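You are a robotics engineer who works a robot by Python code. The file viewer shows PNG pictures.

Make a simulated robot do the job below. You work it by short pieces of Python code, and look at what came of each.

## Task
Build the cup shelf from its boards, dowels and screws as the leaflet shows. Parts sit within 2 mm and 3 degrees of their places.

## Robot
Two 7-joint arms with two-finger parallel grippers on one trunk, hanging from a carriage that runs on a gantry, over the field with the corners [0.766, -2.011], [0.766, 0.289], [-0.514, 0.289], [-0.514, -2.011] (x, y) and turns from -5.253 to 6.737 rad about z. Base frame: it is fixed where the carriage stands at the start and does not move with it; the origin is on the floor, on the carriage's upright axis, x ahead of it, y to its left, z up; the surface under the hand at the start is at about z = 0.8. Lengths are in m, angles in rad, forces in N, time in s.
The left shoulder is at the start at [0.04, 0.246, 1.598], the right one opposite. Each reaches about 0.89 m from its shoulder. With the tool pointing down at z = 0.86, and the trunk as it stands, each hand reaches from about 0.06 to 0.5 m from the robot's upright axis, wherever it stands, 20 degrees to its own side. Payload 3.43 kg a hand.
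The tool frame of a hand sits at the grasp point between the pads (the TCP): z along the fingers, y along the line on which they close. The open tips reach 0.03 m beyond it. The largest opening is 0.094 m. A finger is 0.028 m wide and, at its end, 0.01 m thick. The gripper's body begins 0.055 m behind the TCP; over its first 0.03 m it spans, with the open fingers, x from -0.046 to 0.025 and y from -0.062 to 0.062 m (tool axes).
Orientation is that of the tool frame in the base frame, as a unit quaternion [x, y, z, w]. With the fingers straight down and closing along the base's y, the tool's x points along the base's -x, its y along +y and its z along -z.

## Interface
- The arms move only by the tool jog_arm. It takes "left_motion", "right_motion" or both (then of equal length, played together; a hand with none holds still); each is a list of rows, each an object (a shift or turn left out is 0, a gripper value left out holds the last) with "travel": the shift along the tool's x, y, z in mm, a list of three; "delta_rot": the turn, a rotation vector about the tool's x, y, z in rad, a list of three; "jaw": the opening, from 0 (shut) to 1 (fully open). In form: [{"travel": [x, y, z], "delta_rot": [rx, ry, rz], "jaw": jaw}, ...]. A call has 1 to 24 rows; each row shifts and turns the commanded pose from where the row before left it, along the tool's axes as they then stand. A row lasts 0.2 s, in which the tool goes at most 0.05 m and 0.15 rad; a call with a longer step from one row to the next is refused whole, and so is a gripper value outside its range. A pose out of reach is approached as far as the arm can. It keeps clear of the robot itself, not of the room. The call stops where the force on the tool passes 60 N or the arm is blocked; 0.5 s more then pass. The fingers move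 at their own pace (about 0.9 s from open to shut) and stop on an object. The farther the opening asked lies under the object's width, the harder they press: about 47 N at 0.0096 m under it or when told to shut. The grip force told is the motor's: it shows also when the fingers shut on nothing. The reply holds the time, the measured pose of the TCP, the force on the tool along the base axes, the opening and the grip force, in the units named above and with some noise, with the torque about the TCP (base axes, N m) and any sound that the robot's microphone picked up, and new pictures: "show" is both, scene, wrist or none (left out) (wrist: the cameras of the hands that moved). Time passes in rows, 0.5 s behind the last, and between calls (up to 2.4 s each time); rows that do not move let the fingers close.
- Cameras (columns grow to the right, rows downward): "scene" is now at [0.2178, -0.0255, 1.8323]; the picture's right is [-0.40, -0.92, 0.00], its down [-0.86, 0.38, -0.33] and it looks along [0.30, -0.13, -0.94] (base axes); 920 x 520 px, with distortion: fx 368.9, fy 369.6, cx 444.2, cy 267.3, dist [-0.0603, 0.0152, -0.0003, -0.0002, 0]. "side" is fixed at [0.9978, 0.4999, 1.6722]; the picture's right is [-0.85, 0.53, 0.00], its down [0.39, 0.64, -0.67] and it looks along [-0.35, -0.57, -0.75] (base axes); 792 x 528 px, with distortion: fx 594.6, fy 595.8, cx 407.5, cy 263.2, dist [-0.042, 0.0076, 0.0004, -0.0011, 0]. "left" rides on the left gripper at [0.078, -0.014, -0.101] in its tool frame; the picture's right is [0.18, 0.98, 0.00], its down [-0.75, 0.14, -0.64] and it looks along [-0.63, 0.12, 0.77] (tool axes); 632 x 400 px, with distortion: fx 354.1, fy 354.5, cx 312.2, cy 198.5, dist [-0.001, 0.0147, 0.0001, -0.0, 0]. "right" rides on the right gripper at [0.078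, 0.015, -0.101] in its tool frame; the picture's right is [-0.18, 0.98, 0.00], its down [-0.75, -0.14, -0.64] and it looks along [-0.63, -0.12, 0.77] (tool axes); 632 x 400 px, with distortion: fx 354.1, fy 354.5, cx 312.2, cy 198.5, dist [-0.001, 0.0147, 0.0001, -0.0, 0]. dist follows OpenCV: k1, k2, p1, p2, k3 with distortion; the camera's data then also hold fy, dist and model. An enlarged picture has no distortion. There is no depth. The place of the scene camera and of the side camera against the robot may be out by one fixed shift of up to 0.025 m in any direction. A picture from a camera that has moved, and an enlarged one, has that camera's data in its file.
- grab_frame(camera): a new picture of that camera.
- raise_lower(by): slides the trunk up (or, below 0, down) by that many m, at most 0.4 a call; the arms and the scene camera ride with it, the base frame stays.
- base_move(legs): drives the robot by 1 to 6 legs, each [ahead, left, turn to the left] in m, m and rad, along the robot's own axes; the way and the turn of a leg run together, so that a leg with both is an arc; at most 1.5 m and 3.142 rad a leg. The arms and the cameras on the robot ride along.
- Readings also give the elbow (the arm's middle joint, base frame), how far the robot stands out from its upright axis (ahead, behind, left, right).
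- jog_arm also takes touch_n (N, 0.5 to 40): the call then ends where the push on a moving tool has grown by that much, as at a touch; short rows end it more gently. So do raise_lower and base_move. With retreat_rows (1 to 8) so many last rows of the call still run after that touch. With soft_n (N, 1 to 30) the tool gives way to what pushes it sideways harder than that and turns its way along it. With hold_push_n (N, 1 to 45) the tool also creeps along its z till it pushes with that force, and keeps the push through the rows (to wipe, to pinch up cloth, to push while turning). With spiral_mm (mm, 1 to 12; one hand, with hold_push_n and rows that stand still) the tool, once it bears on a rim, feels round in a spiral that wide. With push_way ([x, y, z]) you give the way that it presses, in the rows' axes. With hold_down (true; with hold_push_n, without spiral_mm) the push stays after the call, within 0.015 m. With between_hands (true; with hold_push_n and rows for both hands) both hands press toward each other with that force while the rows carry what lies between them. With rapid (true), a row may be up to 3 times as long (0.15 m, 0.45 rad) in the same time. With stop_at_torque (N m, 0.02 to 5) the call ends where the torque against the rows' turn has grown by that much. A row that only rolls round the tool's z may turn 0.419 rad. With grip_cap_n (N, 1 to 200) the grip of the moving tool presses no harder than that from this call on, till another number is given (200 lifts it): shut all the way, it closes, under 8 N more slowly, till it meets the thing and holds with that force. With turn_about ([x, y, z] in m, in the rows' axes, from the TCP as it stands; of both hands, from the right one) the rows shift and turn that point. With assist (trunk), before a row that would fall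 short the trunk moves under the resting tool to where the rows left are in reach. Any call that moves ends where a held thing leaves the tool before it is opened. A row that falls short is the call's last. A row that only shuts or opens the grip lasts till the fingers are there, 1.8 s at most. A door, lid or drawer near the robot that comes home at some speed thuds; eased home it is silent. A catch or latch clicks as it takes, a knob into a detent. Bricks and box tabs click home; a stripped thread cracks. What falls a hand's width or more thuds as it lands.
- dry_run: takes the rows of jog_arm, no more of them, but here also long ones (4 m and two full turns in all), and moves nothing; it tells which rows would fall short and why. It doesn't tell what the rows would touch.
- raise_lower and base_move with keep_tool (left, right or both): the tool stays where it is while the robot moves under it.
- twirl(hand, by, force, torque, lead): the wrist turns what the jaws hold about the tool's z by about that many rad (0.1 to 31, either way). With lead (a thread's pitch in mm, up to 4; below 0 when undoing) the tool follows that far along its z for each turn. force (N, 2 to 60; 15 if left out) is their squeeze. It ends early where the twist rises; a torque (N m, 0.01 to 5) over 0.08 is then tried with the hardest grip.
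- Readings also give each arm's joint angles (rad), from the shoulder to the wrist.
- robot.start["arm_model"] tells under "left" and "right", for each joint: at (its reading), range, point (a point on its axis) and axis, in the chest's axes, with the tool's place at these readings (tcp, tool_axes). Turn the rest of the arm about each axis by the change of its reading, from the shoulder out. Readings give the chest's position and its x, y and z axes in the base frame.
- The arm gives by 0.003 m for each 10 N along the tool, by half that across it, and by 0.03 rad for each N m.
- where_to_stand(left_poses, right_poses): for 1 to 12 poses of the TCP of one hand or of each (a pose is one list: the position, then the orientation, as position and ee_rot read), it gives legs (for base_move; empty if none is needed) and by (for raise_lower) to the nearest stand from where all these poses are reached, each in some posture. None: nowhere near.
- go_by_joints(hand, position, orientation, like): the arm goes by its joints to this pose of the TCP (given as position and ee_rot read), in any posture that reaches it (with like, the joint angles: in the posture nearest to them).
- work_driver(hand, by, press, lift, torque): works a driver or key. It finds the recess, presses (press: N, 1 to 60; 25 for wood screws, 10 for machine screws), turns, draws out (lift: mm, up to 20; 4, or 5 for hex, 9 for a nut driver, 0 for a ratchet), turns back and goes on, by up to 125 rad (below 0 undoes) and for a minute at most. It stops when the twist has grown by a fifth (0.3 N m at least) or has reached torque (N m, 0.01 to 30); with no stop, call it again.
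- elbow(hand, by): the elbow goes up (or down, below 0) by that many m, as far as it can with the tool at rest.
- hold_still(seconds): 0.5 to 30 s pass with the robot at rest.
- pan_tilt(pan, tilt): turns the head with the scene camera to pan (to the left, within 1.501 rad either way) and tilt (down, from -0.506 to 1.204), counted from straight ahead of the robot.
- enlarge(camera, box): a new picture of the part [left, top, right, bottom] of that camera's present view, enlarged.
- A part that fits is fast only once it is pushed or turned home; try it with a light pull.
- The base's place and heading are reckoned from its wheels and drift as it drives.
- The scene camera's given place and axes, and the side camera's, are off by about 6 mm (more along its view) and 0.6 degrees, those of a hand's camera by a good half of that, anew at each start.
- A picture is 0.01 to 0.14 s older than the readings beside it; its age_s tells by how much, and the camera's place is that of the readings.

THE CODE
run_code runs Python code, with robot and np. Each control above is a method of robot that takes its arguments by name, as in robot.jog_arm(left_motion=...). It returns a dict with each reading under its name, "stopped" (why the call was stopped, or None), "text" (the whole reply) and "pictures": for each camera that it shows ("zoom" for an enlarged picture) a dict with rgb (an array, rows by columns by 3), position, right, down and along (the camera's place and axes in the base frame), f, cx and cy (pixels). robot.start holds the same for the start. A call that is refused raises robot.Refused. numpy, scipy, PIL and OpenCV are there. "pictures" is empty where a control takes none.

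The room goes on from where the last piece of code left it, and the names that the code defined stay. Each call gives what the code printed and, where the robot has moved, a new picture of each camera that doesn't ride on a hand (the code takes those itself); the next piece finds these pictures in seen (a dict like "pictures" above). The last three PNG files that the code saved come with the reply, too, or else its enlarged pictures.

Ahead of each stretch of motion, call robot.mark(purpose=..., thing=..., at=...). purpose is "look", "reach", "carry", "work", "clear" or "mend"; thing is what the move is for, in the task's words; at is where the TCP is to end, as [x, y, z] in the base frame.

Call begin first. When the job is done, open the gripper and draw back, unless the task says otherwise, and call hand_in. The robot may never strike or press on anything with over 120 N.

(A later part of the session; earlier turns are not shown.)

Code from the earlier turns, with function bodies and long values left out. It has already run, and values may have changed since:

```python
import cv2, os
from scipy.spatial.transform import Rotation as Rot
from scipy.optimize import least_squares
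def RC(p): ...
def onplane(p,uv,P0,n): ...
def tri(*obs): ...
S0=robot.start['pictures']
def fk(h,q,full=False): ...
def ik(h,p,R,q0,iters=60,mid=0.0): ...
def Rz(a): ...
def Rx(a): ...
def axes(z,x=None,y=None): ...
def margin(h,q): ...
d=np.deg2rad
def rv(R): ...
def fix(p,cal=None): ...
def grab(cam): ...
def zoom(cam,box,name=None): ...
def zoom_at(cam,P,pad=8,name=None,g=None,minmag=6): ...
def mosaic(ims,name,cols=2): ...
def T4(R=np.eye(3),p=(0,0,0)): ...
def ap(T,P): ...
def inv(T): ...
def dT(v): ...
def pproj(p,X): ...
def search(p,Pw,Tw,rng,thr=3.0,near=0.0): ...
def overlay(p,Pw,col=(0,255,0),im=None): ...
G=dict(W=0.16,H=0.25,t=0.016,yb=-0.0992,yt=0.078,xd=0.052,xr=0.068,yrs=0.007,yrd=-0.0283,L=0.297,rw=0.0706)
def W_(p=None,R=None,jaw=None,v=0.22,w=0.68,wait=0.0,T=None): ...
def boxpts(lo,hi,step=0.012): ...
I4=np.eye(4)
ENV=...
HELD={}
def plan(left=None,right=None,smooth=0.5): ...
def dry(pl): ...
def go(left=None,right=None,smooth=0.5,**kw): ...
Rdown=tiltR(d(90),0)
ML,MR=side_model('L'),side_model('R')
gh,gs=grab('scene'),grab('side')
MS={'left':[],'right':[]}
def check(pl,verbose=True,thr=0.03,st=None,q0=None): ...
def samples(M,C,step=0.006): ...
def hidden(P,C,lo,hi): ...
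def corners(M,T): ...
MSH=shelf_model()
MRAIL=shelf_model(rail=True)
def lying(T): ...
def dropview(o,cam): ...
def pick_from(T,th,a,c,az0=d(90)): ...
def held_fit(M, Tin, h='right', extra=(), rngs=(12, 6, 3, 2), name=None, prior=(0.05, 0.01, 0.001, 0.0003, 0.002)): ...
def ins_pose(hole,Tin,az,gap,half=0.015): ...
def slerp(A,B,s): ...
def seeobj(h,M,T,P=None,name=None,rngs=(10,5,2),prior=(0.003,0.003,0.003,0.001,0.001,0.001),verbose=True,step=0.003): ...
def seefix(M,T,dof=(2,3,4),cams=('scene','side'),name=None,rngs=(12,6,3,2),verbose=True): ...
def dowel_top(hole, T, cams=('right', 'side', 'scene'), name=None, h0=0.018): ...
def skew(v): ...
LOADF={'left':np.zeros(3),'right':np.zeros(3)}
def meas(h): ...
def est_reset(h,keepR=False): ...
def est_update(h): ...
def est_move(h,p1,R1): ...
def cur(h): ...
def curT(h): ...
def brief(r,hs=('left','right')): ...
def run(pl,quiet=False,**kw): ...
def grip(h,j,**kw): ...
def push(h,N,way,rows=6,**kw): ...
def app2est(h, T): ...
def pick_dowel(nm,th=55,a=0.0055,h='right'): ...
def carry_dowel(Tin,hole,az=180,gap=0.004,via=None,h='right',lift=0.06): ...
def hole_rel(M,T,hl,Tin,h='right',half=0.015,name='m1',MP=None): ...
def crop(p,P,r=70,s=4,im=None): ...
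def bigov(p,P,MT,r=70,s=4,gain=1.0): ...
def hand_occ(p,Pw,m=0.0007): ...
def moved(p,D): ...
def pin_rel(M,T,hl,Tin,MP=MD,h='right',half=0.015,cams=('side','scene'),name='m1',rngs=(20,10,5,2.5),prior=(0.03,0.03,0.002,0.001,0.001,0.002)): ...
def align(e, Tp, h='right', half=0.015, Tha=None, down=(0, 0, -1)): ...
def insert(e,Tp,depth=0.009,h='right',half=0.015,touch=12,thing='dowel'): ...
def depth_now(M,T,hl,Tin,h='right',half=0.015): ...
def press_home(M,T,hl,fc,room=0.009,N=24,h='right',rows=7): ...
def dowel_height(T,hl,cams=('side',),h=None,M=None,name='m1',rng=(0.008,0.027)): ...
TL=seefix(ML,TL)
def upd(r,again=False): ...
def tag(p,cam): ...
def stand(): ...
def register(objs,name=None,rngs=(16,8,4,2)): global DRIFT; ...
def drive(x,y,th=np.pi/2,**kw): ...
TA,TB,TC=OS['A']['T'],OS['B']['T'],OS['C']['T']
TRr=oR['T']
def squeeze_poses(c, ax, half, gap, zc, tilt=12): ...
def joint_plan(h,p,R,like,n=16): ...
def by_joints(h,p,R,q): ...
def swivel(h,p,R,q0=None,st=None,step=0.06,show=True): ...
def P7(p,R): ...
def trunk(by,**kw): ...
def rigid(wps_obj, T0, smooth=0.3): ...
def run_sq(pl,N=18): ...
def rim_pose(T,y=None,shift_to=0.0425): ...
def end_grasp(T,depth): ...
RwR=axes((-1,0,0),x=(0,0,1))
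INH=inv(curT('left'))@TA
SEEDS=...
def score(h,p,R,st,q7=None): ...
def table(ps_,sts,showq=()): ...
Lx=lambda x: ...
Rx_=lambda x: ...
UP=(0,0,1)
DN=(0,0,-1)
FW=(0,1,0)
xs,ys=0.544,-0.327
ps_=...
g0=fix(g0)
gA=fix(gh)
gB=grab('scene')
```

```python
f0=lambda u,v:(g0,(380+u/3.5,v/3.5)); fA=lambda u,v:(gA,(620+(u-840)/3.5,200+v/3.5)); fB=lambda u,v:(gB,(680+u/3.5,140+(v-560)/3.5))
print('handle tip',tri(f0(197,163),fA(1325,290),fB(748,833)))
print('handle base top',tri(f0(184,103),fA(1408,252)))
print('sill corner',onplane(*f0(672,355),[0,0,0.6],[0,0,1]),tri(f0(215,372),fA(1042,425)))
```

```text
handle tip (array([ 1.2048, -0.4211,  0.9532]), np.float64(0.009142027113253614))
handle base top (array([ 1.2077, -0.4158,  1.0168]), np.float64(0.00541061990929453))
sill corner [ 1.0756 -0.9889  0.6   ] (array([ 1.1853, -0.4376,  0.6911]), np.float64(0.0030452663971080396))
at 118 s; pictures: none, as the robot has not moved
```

```python
ENV['sill']=(I4,[1.06,-2,0.55],[1.5,1,0.68]); ENV['handle']=(I4,[1.15,-0.45,0.84],[1.2,-0.39,1.03]); ENV['tools']=(I4,[0.055,0.15,0.87],[0.185,0.24,1.0])
ENV.pop('shA'); HELD['left']=ap(INH,boxpts(*MSH['boxes'][0],0.02)); LOADF['left']=np.array([0,0,-5.5])
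robot.mark(purpose='carry',thing='bottom shelf board',at=[0.544,-0.327,1.08])
trunk(0.13)
Tsh_goal=TL@T4(Rx(np.pi),[0,G['yb'],G['L']/2])   # shelf frame: X across, Z pointing down along the tool
Th_goal=Tsh_goal@inv(INH); print(Th_goal)
st0=stand(); B=np.array([0.53-st0[0],-0.70-st0[1],0]); pv=Th_goal[:3,3]-B+[0,0,0.047]; Rv=Th_goal[:3,:3]
p0,R0=cur('left'); Rm=axes((np.cos(d(50)),0,-np.sin(d(50))),x=(0,1,0))@Rz(d(20))
print(np.round(Rm,2),np.round(slerp(R0,Rv,0.5),2))
pl=plan(left=[W_([0.0,-0.25,1.09],slerp(R0,Rv,0.4),w=0.55),W_(pv,Rv,w=0.55)],smooth=0.6); check(pl,thr=0.05); r=dry(pl)
```

```text
left p [-0.0588 -0.2674  0.9551] F [-0.9, 0.8, -5.3] T [0.03, 0.62, -0.01] w 0.0202 gf 47 q [ 0.45  0.88 -1.47  1.13 -0.32  1.26 -1.35] | off mm [0. 0. 0.] mrad [0. 0. 0.]
right p [ 0.4095 -0.3297  1.0809] F [0.7, 0.2, 0.4] T [0.0, 0.01, 0.0] w 0.0564 gf 0 q [ 0.55  1.27 -1.68  1.76  0.06  1.08 -2.65] | off mm [0. 0. 0.] mrad [0. 0. 0.]
   ['time: 120.2'] chest z 1.4982
[[ 1.     -0.0027 -0.0013  0.5427]
 [-0.0027 -1.      0.     -0.3269]
 [-0.0013 -0.     -1.      1.0791]
 [ 0.      0.      0.      1.    ]]
[[ 0.26  0.72  0.64]
 [ 0.94 -0.34  0.  ]
 [ 0.22  0.6  -0.77]] [[ 0.67  0.36  0.65]
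 [ 0.67 -0.67 -0.33]
 [ 0.32  0.65 -0.69]]
left 22 rows, margin 0.10 (j5@21), short 0.000, q [ 1.46  0.15 -1.79  1.77 -1.37 -0.15 -1.52] elbow [-0.09 -0.2   1.45]
  near: ['left held-trayL 43mm@16', 'left held-table 47mm@16', 'left held-shB 48mm@21', 'left held-rimL3 49mm@13']
dry: every row is in reach
at 120 s; pictures: scene, side
```

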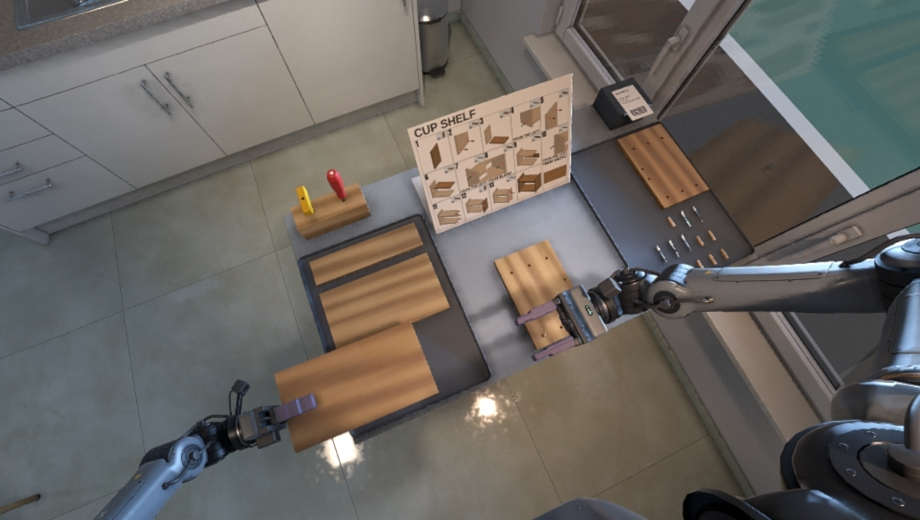

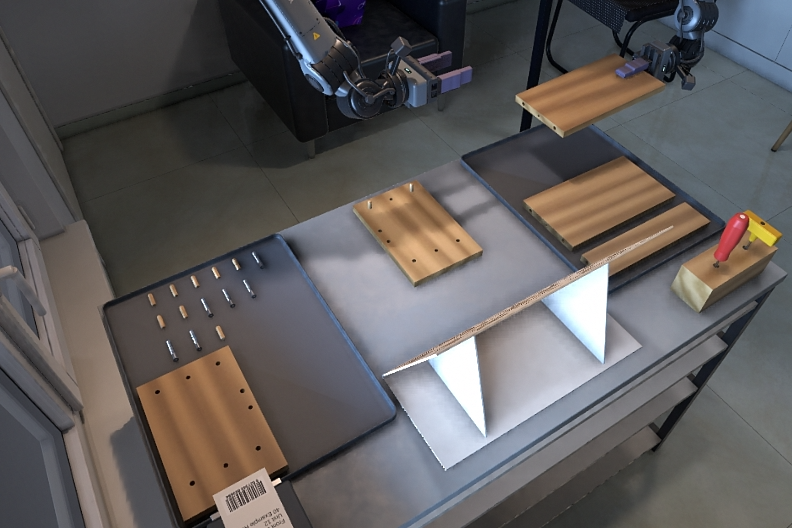

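```python
r=run(pl)
if not r['stopped']:
    Tc=curT('left')@INH; Tm=seefix(MSH,Tc,dof=range(6),rngs=(20,10,5,2)); print('vs expected mm',np.round(1000*(ap(Tm,[0,0,0.148])-ap(Tc,[0,0,0.148])),1),np.round(np.rad2deg(rv(Tm[:3,:3]@Tc[:3,:3].T)),2))
    if ap(Tm,[[0.08,0,0.1485],[-0.08,0,0.1485]])[:,2].min()>0.85:
        drive(0.53,-0.70); register([(MR,TRr),(MSH,TB),(MRAIL,TC)])
        Tc=curT('left')@INH; Tm=seefix(MSH,Tc,dof=range(6),rngs=(20,10,5,2),name='m1'); print('vs expected mm',np.round(1000*(ap(Tm,[0,0,0.148])-ap(Tc,[0,0,0.148])),1),np.round(np.rad2deg(rv(Tm[:3,:3]@Tc[:3,:3].T)),2))
```

```text
left p [ 0.1904 -0.2009  1.1289] F [-0.3, 0.0, -5.4] T [0.01, 0.01, 0.01] w 0.0202 gf 48 q [ 1.58  0.12 -1.92  1.8  -1.23 -0.07 -1.47] | off mm [-0.2 -1.3  2.8] mrad [ 2. -7. -1.]
   ['time: 125.1'] chest z 1.5015
   scene 36 pts, median |e| 0.61 px
   side 186 pts, median |e| 0.06 px
  pose [ 0.1925 -0.2006  1.0126] euler zyx deg [  -0.27   -0.9  -179.68]
vs expected mm [ 2.7  0.4 -1. ] [ 0.22 -0.63  0.14]
left p [ 0.5397 -0.33    1.1277] F [0.3, -0.3, -4.9] T [0.04, 0.01, -0.01] w 0.0202 gf 47 q [ 1.58  0.12 -1.92  1.8  -1.23 -0.07 -1.47] | off mm [0. 0. 0.] mrad [0. 0. 0.]
right p [ 0.7587 -0.458   1.0812] F [-0.1, -0.1, 0.2] T [0.0, -0.03, -0.01] w 0.0564 gf 0 q [ 0.54  1.26 -1.68  1.74  0.07  1.09 -2.65] | off mm [0. 0. 0.] mrad [0. 0. 0.]
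   ['time: 127.7'] chest z 1.4997
   stand [ 0.5265 -0.7007  1.5688  1.4997]
drift step mm [0.1 0.1] mrad -0.2 median px 0.29 [313, 108, 3]
   scene 30 pts, median |e| 0.20 px
   side 200 pts, median |e| 0.06 px
  pose [ 0.5413 -0.3293  1.013 ] euler zyx deg [  -0.     -0.52 -179.72]
vs expected mm [ 0.5  0.7 -0.2] [ 0.1  -0.15  0.25]
at 128 s; pictures: scene, side, m1.png
```

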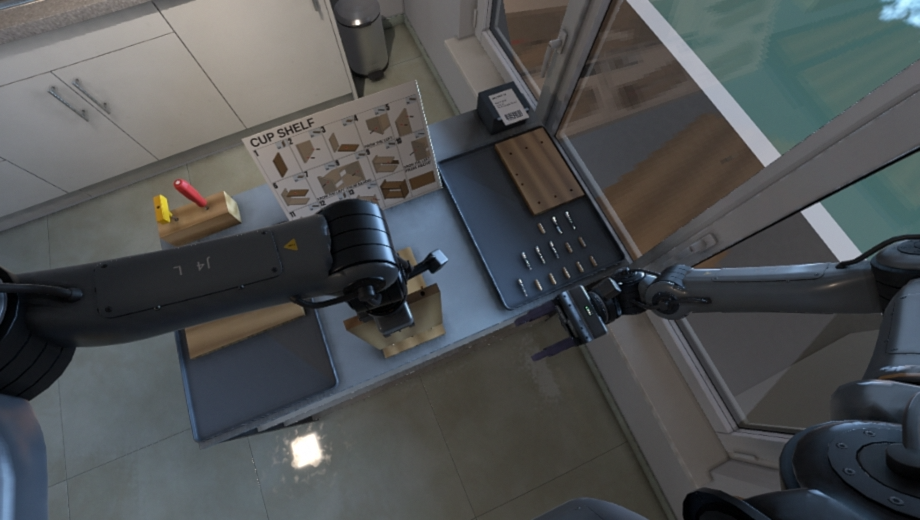

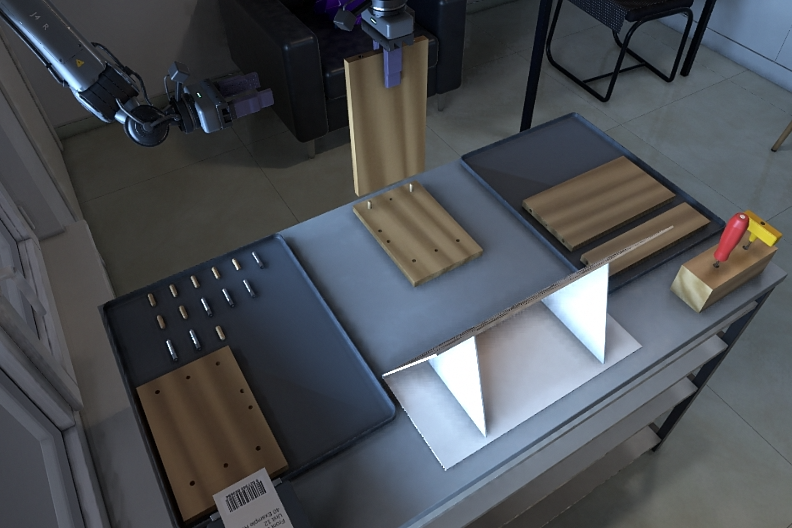

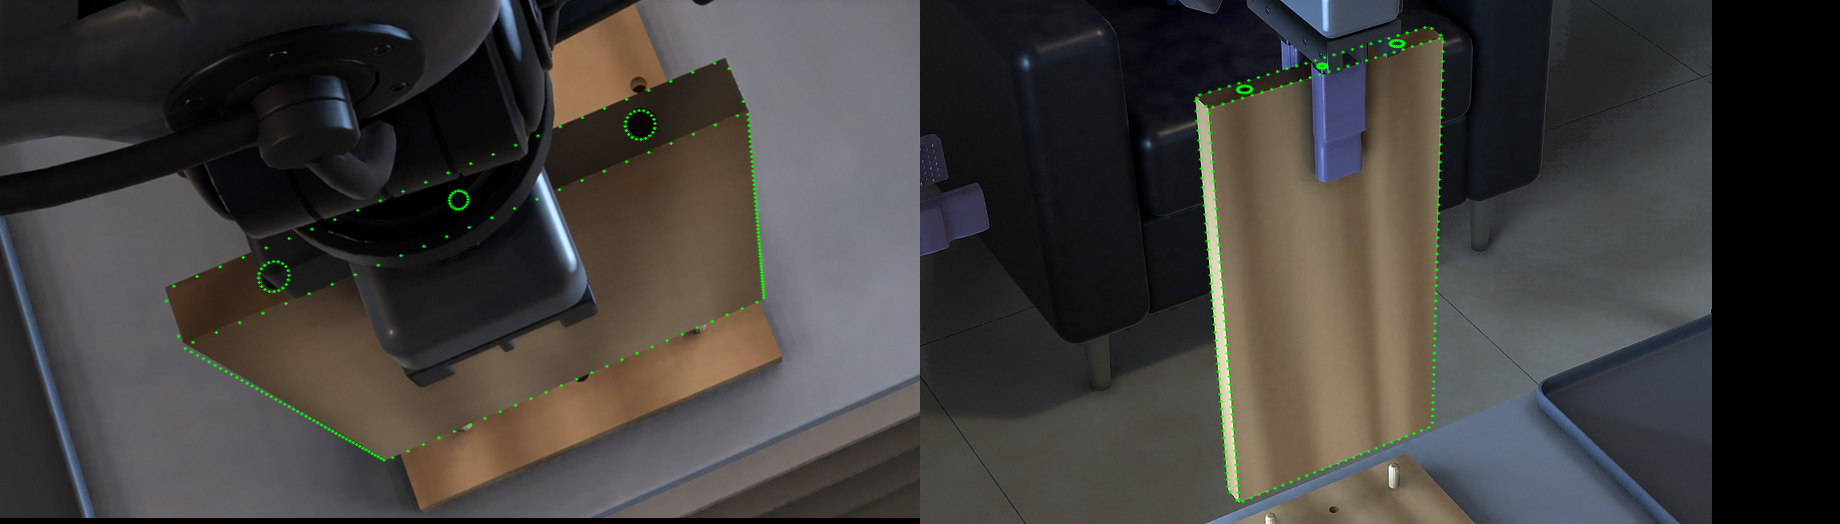

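```python
def robot_mask(p,Pw):
    if 'wood' not in p:
        im=p['rgb'].astype(float); wd=((im[...,0]-im[...,2])>0.10*(im[...,0]+8))&(im[...,0]>20); p['wood']=cv2.dilate(wd.astype(np.uint8),np.ones((5,5)))>0
def corr(p,M,T,rng,step=0.006,near=0.0,thr=2.0,occ=()):
    Po,To=samples(M,ap(inv(T),p['position']),step); Pw=ap(T,Po)
    uv,n,ok=search(p,Pw,To@T[:3,:3].T,rng,thr=thr,near=near); robot_mask(p,Pw[:1])
    i=np.clip(np.round(uv).astype(int),0,np.array(p['rgb'].shape[1::-1])-1)
    if M.get('wood',True): ok&=p['wood'][i[:,1],i[:,0]]
    if M.get('handocc',True): ok&=~hand_occ(p,Pw)
    for To_,lo,hi in list(occ)+[ENV['leaflet'][:1]+([0,-0.002,0],[0.425,0.003,0.30])]:
        Ti=inv(To_); ok&=~hidden(ap(Ti,Pw),ap(Ti,p['position']),np.array(lo)-0.0007,np.array(hi)+0.0007)
    return Po[ok],uv[ok],n[ok]
def relfit(pics,MA,TA_,MB,TB_,rngs=(12,6,3,2),priorB=(0.03,0.03,0.03,0.01,0.01,0.01),name=None,step=0.005):
    # A stands still; each camera may be a little off; returns B's pose
    pics=[fix(p) for p in pics]; keys=sorted(set(p['cam'] for p in pics)); x=np.zeros(6+6*len(keys)); c=TA_[:3,3]
    sig=np.concatenate([priorB]+[[0.003]*3+[0.001]*3 if k in MS else [0.0008]*3+[0.0006]*3 for k in keys])
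    def mk(x):
        TB2=T4(Rot.from_rotvec(x[:3]).as_matrix()@TB_[:3,:3],TB_[:3,3]+x[3:6]); D={k:T4(np.eye(3),c)@dT(x[6+6*i:12+6*i])@T4(np.eye(3),-c) for i,k in enumerate(keys)}; return TB2,D
    for rng in rngs:
        TB2,D=mk(x); Cs=[]
        for p in pics:
            Da,Db=D[p['cam']]@TA_,D[p['cam']]@TB2; st=step*(0.6 if p['cam'] in MS else 1); rg=rng*(1.5 if p['cam'] in MS else 1)
            Cs.append((corr(p,MA,Da,rg,st,0.5,occ=[(Db,*b) for b in MB['boxes']]),corr(p,MB,Db,rg,st,0.5,occ=[(Da,*b) for b in MA['boxes']])))
        def f(x,parts=False):
            TB2,D=mk(x); r=[]
            for p,(a,b) in zip(pics,Cs):
                for T,(Po,uv,n) in ((TA_,a),(TB2,b)): r.append(((pproj(p,ap(D[p['cam']]@T,Po))-uv)*n).sum(1))
            return r if parts else np.concatenate(r+[x/sig*1.5])
        x=least_squares(f,x,loss='soft_l1' if rng>4 else 'cauchy',f_scale=max(0.5,rng/5),x_scale=0.001).x
    TB2,D=mk(x); r=f(x,True)
    print('   '+' | '.join('%s %d:%.2f %d:%.2f'%(p['cam'],len(r[2*i]),np.median(np.abs(r[2*i])) if len(r[2*i]) else -1,len(r[2*i+1]),np.median(np.abs(r[2*i+1])) if len(r[2*i+1]) else -1) for i,p in enumerate(pics)))
    if name:
        ims=[]
        for p,(a,b) in zip(pics,Cs):
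            im=np.clip(p['rgb']*1.3,0,255).astype(np.uint8); im=overlay(p,ap(D[p['cam']]@TA_,a[0]),(0,255,0),im); ims.append(overlay(p,ap(D[p['cam']]@TB2,b[0]),(0,255,255),im))
        mosaic(ims,name)
    return TB2
def move_obj(h,Tnow,Tgoal):
    # commanded hand pose that takes a held thing from where it is seen to the goal
    T=Tgoal@inv(Tnow)@curT(h); return T[:3,3],T[:3,:3]
TL=seefix(ML,TL,cams=('side',),rngs=(6,3,2)); Tsh_goal=TL@T4(Rx(np.pi),[0,G['yb'],G['L']/2])
lift=lambda T,z: T4(T[:3,:3],T[:3,3]+[0,0,z])
p1,R1=move_obj('left',Tm,lift(Tsh_goal,0.0235))
pl=plan(left=[W_(p1+[0,0,0.006],R1,v=0.03),W_(p1,v=0.01)],right=[W_([0.73,-0.36,0.95],RwR,jaw=0.8),W_([0.715,-0.327,0.905],v=0.12)],smooth=0.4); check(pl); r=dry(pl)
def joint_views(TA_,TB_,hl,hand='right'):
    P=ap(TA_,[[-0.08,hl[1]-0.02,0],[0.08,hl[1]+0.02,0.04],[-0.08,hl[1]+0.02,0.04],[0.08,hl[1]-0.02,0]])
    return [zoom_at('side',np.vstack([corners(MSH,TB_),corners(ML,TA_)]),5),zoom_at('side',P,8),zoom_at('scene',P,10),zoom(hand,[110,0,520,260])]
if 'every row' in r['text']:
    run(pl); Tm=lift(Tsh_goal,0.0235)
    Tm=relfit(joint_views(TL,Tm,[0,G['yb'],0]),ML,TL,MSH,Tm,name='m1')
    def report(Tm,Tg):
        E=ap(Tm,[[-G['xd'],0,G['L']/2],[G['xd'],0,G['L']/2]])-ap(Tg,[[-G['xd'],0,G['L']/2],[G['xd'],0,G['L']/2]]); print('holes off mm',np.round(1000*E,2).tolist(),'turn deg',np.round(np.rad2deg(rv(Tm[:3,:3]@Tg[:3,:3].T)),2))
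    report(Tm,Tsh_goal)
```

```text
side 312 pts, median |e| 0.15 px
  pose [ 0.544  -0.2278  0.816 ] euler zyx deg [-0.33  0.    0.  ]
left 9 rows, margin 0.24 (j5@8), short 0.000, q [ 1.51  0.1  -1.92  1.74 -1.23 -0.11 -1.52] elbow [ 0.28 -0.32  1.47]
right 9 rows, margin 0.35 (j7@0), short 0.000, q [ 0.5   0.43 -1.58  0.47  0.12  1.54 -2.52] elbow [ 0.89 -0.51  1.22]
  near: ['left held-dow1 6mm@8', 'left held-sideL 23mm@8']
dry: every row is in reach
left p [ 0.5432 -0.3268  1.1035] F [0.0, -0.5, -5.6] T [0.0, 0.01, 0.03] w 0.0202 gf 47 q [ 1.54  0.09 -1.95  1.73 -1.2  -0.09 -1.52] | off mm [0.3 0.3 0.8] mrad [-1. -1. -2.]
right p [ 0.7133 -0.3276  0.905 ] F [0.0, -0.7, -0.5] T [0.0, -0.01, -0.02] w 0.0753 gf 0 q [ 0.51  0.42 -1.57  0.45  0.07  1.54 -2.57] | off mm [-1.7 -0.6 -0. ] mrad [-0.  0.  2.]
   ['time: 130.0'] chest z 1.4997
   side 308:0.16 230:0.10 | side 117:0.09 91:0.13 | scene 55:0.11 65:0.12 | right 133:0.06 106:0.19
holes off mm [[1.68, 0.17, 23.79], [1.67, -0.01, 23.71]] turn deg [ 0.    0.04 -0.1 ]
at 130 s; pictures: scene, side, m1.png
```

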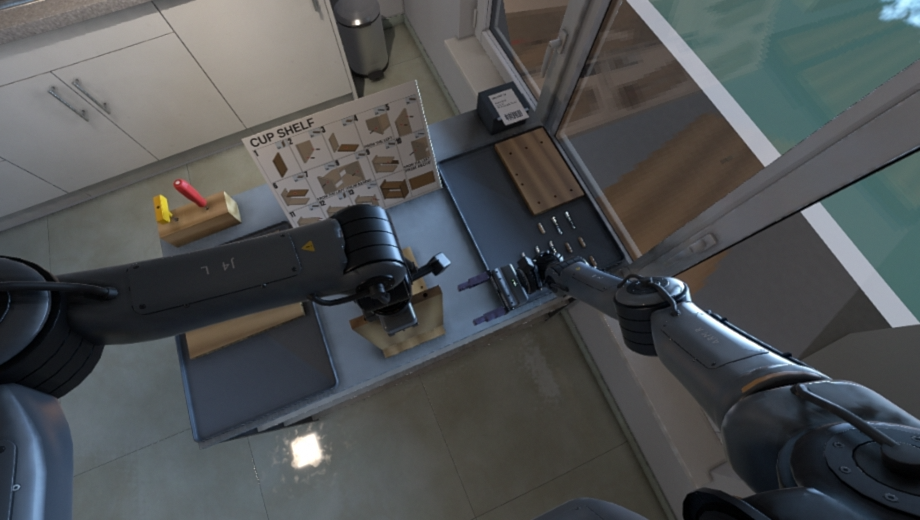

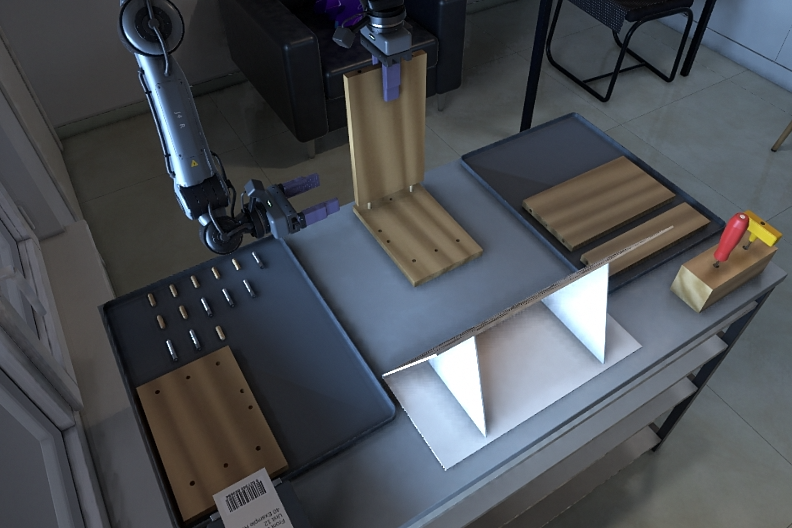

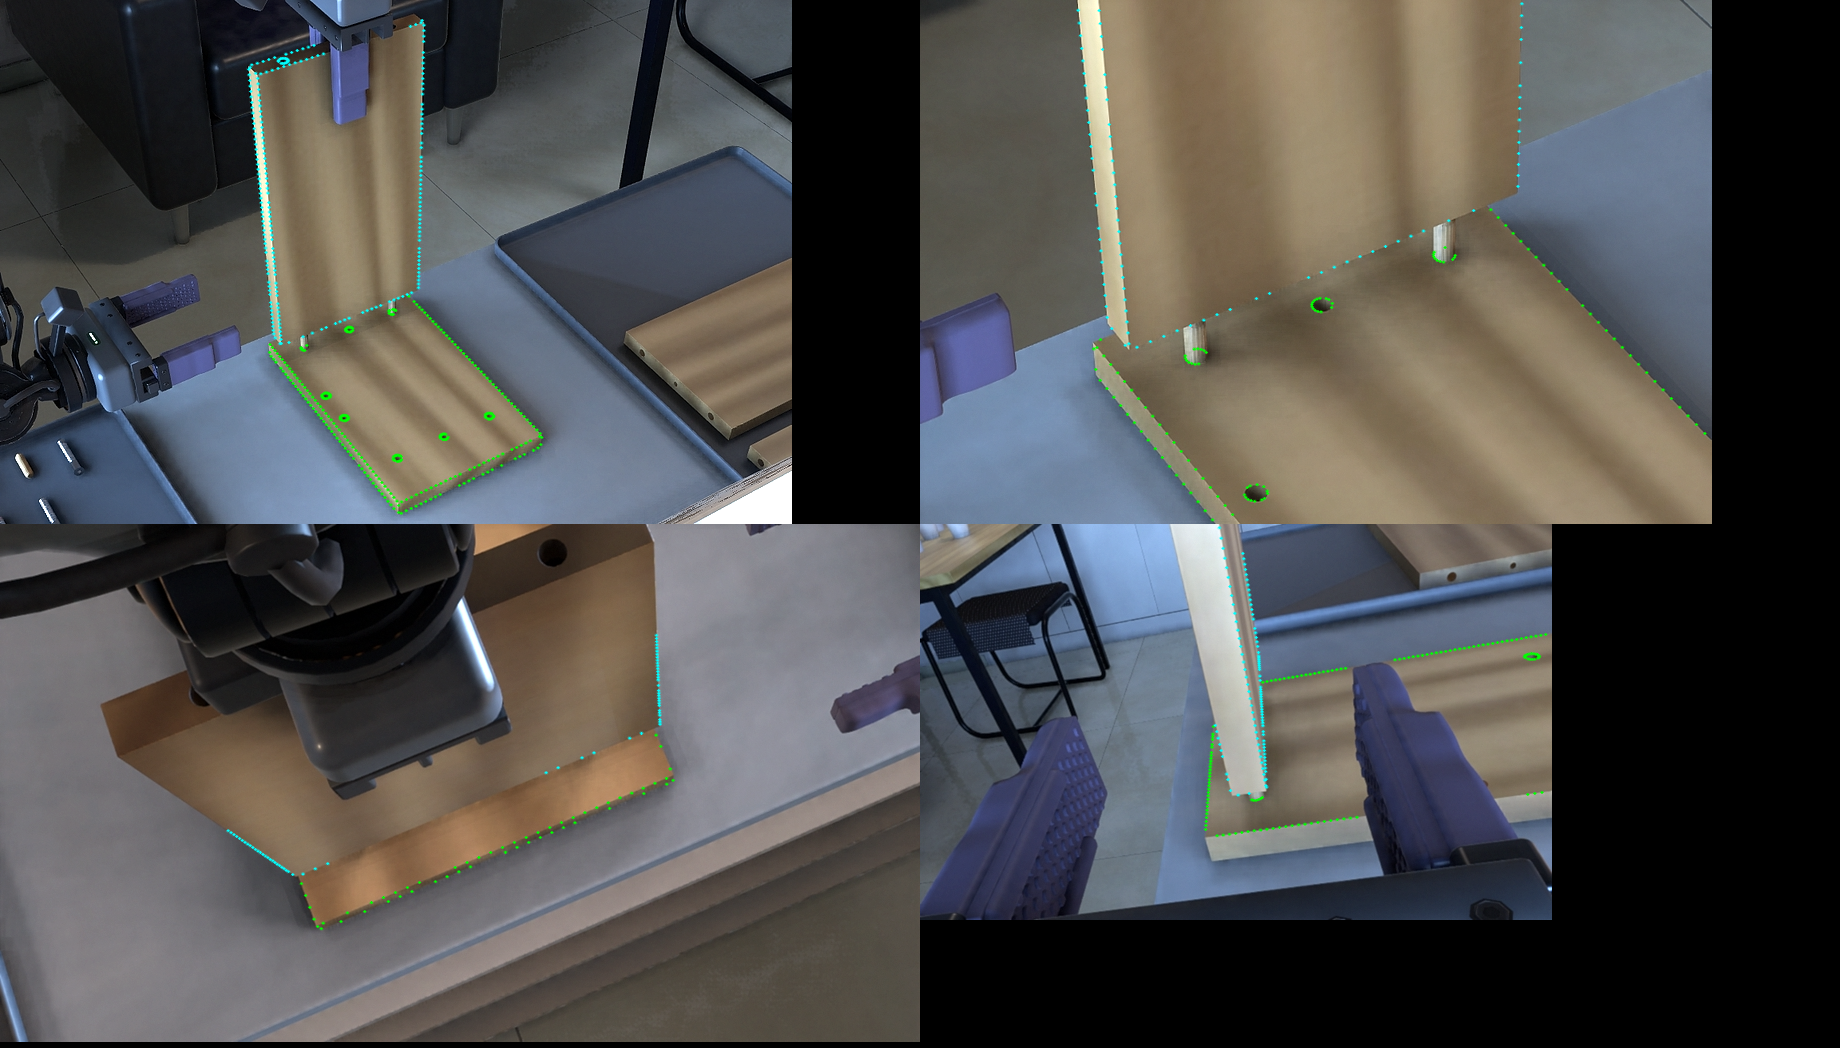

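```python
p1,R1=move_obj('left',Tm,lift(Tsh_goal,0.021))
robot.mark(purpose='work',thing='bottom shelf board',at=[float(v) for v in p1-[0,0,0.021]])
r=go(left=[W_(p1,R1,v=0.008),W_(wait=0.4),W_(p1-[0,0,0.012],v=0.008)],smooth=0.1,touch_n=10)
z=meas('left')[0][2]-Th_goal[2,3]; Tm=relfit(joint_views(TL,Tm,[0,G['yb'],0]),ML,TL,MSH,lift(Tsh_goal,z),name='m1'); report(Tm,Tsh_goal)
```

```text
left p [ 0.5405 -0.3265  1.0944] F [0.9, 0.7, -4.8] T [0.03, 0.02, -0.08] w 0.0202 gf 47 q [ 1.52  0.1  -1.96  1.73 -1.18 -0.11 -1.53] | off mm [-0.6  0.6  6. ] mrad [-1. -2. -4.]
   ['time: 133.1', "stopped in row 13 (left hand): the force on the tool changed by as much as was asked; the commanded pose now lies on the row's line, as far along as the tool got"] chest z 1.4995
   side 304:0.16 218:0.12 | side 114:0.09 91:0.16 | scene 59:0.20 69:0.11 | right 127:0.04 117:0.17
holes off mm [[-0.07, 0.16, 14.71], [-0.07, 0.37, 14.95]] turn deg [-0.   -0.13  0.12]
at 133 s; pictures: scene, side, m1.png
```

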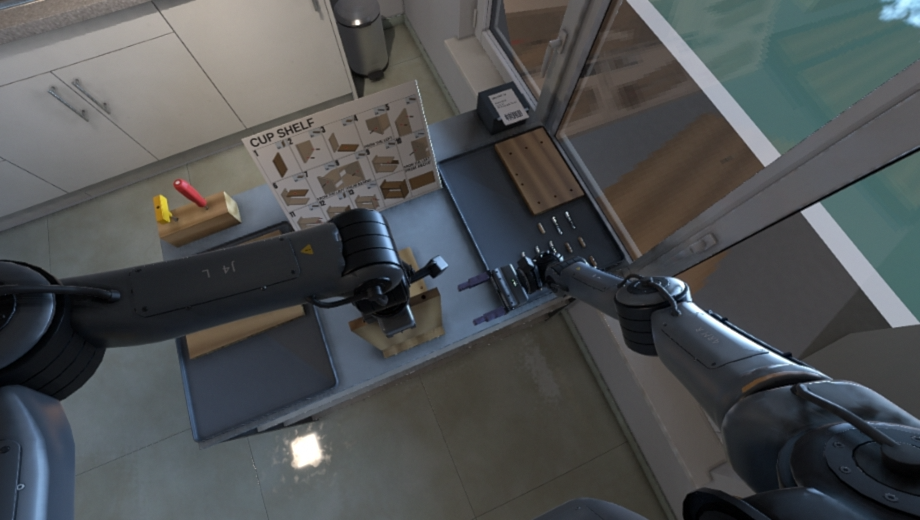

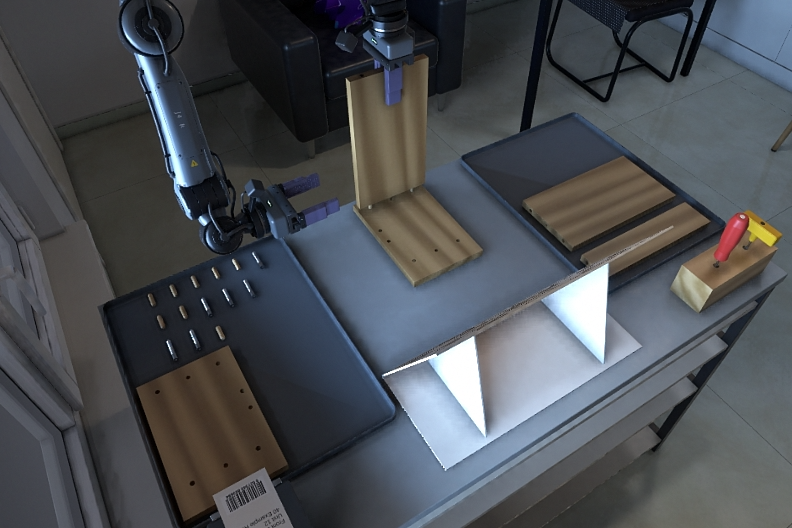

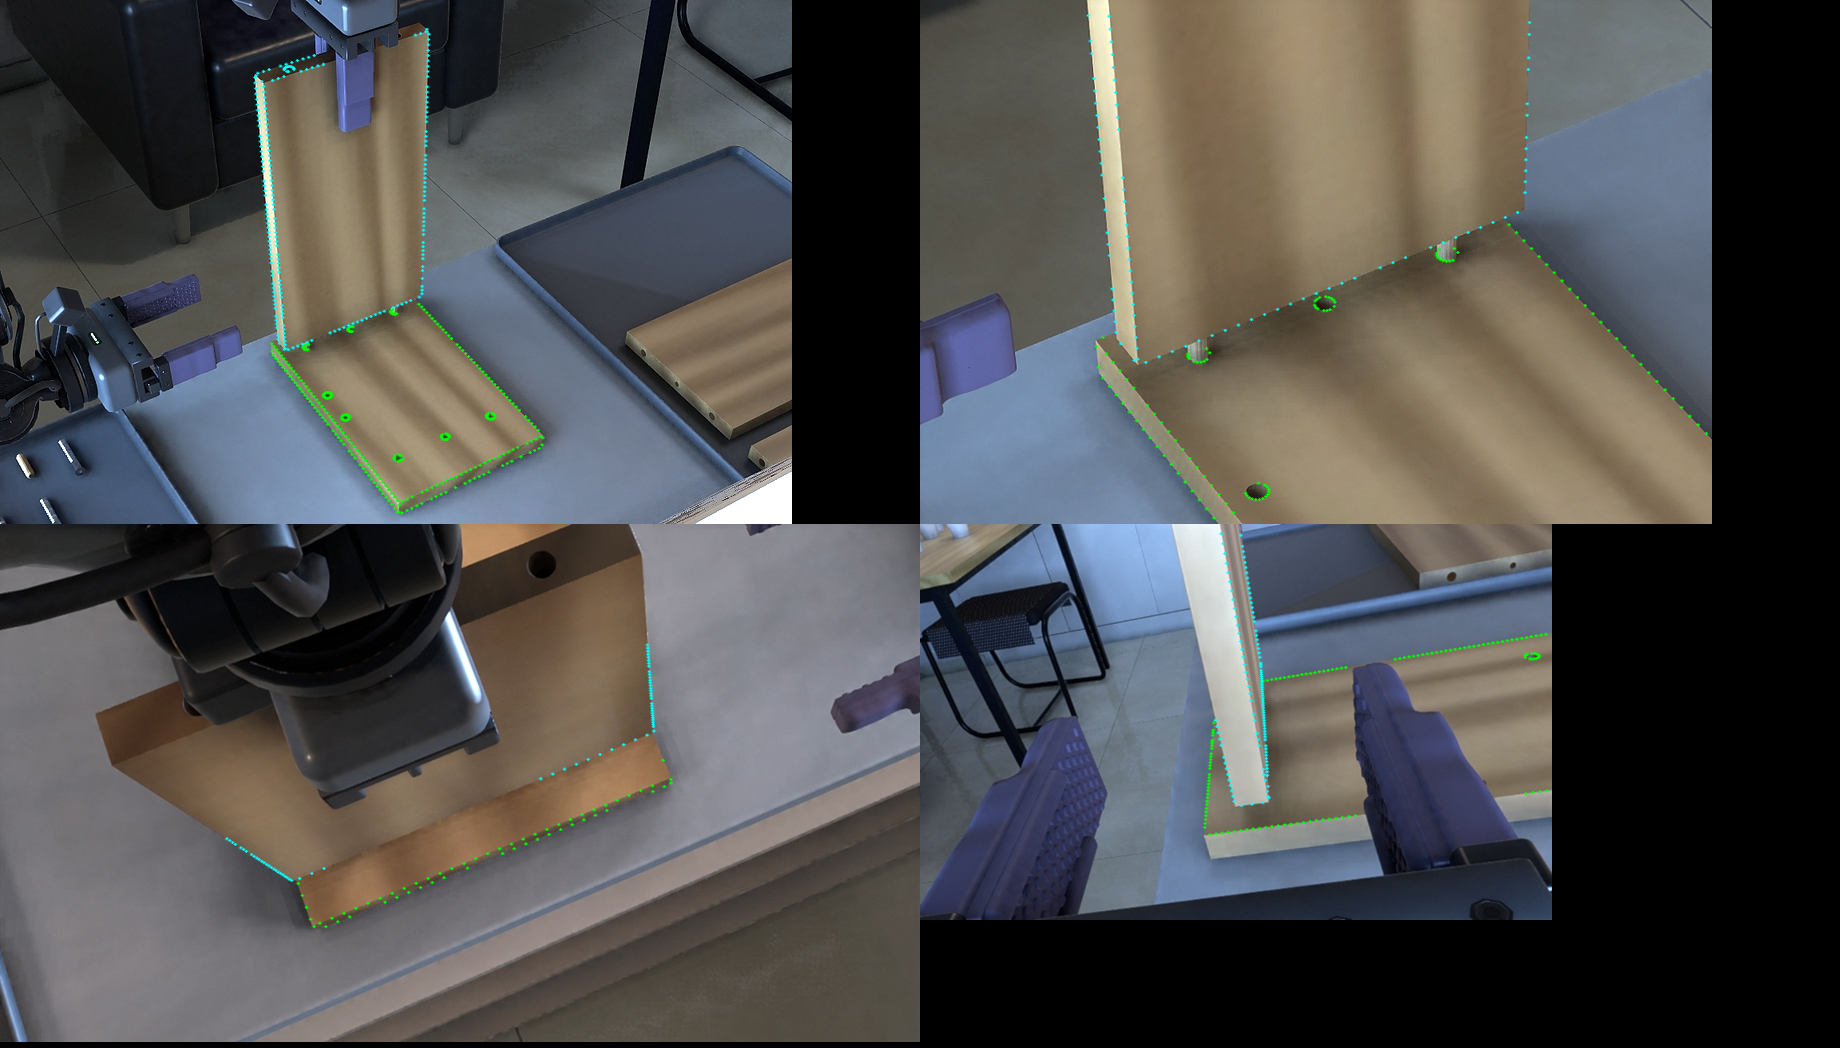

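```python
import inspect, datetime
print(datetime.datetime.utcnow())
names=[n for n,v in globals().items() if inspect.isfunction(v) and v.__module__==upd.__module__]
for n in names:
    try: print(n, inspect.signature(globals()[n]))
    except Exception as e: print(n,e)
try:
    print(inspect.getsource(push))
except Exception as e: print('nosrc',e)
brief()
```

```text
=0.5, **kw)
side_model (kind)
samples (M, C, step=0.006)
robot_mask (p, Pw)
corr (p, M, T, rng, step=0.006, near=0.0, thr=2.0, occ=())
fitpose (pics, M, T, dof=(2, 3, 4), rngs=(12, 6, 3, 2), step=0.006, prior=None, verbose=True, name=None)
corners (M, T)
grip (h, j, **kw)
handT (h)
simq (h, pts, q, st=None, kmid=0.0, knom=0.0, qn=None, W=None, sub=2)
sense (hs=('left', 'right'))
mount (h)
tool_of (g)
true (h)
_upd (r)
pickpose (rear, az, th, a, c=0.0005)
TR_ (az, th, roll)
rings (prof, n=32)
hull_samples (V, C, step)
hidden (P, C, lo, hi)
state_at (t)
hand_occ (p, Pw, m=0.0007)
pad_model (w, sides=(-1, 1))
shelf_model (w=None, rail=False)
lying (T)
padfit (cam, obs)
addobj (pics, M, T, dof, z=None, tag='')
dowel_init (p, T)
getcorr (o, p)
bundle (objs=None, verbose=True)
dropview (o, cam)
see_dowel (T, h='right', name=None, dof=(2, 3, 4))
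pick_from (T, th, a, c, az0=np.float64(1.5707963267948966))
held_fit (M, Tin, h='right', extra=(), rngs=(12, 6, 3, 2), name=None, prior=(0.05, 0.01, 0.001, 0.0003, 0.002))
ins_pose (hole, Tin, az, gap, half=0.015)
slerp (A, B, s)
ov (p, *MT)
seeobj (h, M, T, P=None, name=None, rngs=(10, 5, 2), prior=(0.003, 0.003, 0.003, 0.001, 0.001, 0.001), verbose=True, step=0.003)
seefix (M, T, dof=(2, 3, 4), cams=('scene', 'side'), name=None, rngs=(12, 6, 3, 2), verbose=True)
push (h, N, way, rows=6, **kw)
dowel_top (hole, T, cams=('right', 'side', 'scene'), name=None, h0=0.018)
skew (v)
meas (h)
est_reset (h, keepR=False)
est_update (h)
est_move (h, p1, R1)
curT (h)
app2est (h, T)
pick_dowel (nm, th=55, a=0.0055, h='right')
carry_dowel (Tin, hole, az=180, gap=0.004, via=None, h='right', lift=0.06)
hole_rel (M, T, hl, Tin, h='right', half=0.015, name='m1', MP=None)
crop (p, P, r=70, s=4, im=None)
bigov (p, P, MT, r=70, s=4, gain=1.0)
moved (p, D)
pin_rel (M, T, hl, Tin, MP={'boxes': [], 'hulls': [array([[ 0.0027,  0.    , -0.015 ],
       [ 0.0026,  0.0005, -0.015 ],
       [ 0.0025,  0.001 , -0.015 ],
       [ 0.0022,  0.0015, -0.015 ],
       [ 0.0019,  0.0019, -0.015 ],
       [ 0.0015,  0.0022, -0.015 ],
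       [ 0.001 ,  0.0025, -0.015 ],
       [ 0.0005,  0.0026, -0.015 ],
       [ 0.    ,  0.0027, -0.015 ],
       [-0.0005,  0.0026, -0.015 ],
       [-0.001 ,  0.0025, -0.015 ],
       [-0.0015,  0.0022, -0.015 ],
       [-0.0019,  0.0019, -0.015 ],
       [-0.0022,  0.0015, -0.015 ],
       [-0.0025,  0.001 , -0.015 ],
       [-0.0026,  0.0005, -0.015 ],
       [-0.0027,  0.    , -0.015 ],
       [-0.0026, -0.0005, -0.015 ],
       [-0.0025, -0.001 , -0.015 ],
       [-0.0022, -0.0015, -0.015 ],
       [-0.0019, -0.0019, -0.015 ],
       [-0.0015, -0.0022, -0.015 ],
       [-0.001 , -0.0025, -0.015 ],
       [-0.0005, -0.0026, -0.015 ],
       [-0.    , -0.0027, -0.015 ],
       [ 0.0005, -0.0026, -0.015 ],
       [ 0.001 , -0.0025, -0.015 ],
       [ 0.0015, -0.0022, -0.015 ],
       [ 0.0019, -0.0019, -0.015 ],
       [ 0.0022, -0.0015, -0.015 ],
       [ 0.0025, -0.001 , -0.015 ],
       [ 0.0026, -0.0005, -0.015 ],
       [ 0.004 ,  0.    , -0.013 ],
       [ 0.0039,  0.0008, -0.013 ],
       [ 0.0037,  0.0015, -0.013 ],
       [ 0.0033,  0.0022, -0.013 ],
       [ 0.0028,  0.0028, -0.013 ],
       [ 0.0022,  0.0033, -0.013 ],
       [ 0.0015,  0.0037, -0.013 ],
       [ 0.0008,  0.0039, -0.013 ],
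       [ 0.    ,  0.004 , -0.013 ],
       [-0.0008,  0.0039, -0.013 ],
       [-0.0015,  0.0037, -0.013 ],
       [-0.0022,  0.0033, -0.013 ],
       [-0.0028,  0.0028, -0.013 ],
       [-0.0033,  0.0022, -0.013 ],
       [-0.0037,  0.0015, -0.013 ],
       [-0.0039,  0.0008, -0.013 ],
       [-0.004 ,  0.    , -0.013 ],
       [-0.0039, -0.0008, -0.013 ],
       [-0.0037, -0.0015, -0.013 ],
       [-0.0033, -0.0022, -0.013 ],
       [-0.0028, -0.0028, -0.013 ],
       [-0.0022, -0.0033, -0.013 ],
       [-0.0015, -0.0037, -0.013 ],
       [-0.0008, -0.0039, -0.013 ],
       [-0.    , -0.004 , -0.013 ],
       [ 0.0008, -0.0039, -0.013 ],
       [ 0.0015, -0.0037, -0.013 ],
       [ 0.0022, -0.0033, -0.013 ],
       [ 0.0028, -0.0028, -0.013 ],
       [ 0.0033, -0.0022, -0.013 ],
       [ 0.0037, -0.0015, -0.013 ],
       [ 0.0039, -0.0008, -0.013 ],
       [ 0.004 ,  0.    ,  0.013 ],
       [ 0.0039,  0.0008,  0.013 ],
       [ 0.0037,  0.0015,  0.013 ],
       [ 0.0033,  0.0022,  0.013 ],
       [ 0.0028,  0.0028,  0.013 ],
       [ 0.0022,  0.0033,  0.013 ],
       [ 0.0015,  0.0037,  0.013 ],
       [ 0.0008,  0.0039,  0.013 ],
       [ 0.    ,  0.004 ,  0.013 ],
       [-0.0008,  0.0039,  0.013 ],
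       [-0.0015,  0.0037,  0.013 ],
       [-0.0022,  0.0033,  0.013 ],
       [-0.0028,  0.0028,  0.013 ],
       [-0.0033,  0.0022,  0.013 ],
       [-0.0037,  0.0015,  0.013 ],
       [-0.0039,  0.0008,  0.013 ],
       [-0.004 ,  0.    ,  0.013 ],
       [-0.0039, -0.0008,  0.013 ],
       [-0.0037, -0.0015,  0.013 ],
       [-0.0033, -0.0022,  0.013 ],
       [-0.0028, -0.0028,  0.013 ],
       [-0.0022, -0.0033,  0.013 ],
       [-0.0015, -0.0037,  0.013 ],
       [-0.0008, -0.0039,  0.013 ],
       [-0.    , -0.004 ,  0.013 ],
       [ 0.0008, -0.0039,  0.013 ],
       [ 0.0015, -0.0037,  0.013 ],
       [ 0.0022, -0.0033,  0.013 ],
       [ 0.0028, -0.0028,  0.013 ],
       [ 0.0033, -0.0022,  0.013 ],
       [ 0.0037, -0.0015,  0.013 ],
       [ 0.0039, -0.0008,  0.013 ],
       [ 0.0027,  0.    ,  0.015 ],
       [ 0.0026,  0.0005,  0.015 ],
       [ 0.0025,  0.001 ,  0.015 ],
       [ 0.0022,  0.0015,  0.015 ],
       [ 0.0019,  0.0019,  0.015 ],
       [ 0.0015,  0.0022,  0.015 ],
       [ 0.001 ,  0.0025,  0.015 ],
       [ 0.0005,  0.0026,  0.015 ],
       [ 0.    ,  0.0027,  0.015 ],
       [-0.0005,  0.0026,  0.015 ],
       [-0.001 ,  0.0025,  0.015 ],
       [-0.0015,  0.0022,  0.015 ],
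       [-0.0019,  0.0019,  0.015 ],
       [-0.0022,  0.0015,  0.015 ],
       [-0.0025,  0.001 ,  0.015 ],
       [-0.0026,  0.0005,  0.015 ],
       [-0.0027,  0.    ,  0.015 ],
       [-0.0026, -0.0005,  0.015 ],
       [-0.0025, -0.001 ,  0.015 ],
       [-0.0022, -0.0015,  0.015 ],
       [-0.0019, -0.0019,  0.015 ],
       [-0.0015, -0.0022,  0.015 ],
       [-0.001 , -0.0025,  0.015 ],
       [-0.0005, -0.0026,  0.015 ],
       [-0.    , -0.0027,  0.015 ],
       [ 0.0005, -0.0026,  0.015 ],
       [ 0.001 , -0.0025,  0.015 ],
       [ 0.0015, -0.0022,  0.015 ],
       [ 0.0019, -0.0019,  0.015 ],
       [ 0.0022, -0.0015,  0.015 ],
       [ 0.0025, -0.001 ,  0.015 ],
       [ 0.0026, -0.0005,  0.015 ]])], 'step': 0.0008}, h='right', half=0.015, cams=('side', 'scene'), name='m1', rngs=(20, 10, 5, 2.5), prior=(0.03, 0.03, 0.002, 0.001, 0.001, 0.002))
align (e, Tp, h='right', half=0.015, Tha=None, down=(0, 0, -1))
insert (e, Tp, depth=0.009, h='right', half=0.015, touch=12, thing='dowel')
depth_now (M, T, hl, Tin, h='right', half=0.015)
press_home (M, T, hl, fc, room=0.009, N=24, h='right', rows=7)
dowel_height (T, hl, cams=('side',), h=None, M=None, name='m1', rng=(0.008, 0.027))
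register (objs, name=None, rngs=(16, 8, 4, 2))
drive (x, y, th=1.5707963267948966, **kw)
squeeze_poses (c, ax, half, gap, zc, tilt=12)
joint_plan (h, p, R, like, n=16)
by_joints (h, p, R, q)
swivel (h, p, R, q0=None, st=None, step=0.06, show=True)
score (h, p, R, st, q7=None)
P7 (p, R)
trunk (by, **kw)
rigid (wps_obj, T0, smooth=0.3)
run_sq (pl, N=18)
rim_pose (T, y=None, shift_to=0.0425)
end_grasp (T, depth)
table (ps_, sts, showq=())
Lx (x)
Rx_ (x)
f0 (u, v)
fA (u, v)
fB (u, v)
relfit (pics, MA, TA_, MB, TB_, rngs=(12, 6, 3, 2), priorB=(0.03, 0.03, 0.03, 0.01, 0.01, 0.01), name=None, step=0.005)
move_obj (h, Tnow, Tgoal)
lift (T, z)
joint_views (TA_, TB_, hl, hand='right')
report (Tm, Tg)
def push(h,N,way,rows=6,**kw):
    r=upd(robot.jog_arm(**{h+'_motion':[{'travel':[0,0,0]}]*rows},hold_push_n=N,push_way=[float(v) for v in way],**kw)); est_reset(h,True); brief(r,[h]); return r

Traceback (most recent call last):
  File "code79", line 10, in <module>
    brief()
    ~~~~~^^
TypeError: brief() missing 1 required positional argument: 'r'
at 133 s; pictures: none, as the robot has not moved
```

```python
print(Tsh_goal, Tm)
p0,R0=cur('left')
robot.mark(purpose='work',thing='bottom shelf',at=[float(v) for v in p0-[0,0,0.0148]])
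r=push('left',36,[0,0,1],8)
print(r['text'])
pics=joint_views(TL,Tm,[0,G['yb'],0])
mosaic(pics,'m1')
```

```text
[[ 1.     -0.0058 -0.      0.5434]
 [-0.0058 -1.     -0.     -0.3269]
 [ 0.      0.     -1.      0.9645]
 [ 0.      0.      0.      1.    ]] [[ 1.     -0.0038  0.0023  0.543 ]
 [-0.0038 -1.     -0.     -0.3267]
 [ 0.0023 -0.     -1.      0.9793]
 [ 0.      0.      0.      1.    ]]
left p [ 0.5419 -0.3241  1.0895] F [-1.6, -5.5, 30.0] T [-0.22, 0.2, 0.01] w 0.0202 gf 46 q [ 1.51  0.08 -1.97  1.7  -1.18 -0.1  -1.54] | off mm [-0.3 -1.1 11.7] mrad [-4.  2. -5.]
   ['time: 134.9'] chest z 1.4998
time: 134.9
left_position: [0.5419, -0.3243, 1.0896]
left_ee_rot: [1.0, -0.006, -0.002, 0.003]
left_wrist_force: [-1.6, -5.5, 30.0]
left_mean force: [-1.38, -3.41, 21.91]
left_wrist_torque: [-0.22, 0.2, 0.01]
left_grip_width: 0.0202
left_grip_force: 46.5
left_joint angles: [1.511, 0.084, -1.97, 1.705, -1.182, -0.103, -1.543]
left_elbow: [0.2832, -0.3244, 1.4664]
right_position: [0.7142, -0.3248, 0.9054]
right_ee_rot: [0.0, 0.707, 0.0, -0.707]
right_wrist_force: [-0.2, 0.2, 1.0]
right_mean force: [0.05, -0.1, -0.14]
right_wrist_torque: [0.0, -0.04, 0.01]
right_grip_width: 0.0753
right_grip_force: 0.2
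right_joint angles: [0.506, 0.419, -1.574, 0.449, 0.07, 1.543, -2.567]
right_elbow: [0.8831, -0.5047, 1.216]
left joints allow a turn about the tool's z of: [1.745, -4.538]
trunk travel left (down, up): [-0.654, 0.127]
robot x, y, heading: [0.5269, -0.7009, 1.569]
stands out: [0.437, 0.094, 0.318, 0.422]
chest position: [0.5271, -0.7006, 1.4998]
chest axes: [[-0.0004, 1.0, 0.0005], [-1.0, -0.0004, 0.0003], [0.0003, -0.0005, 1.0]]
head pan, tilt: [-0.414, 1.237]
at 135 s; pictures: scene, side, m1.png
```

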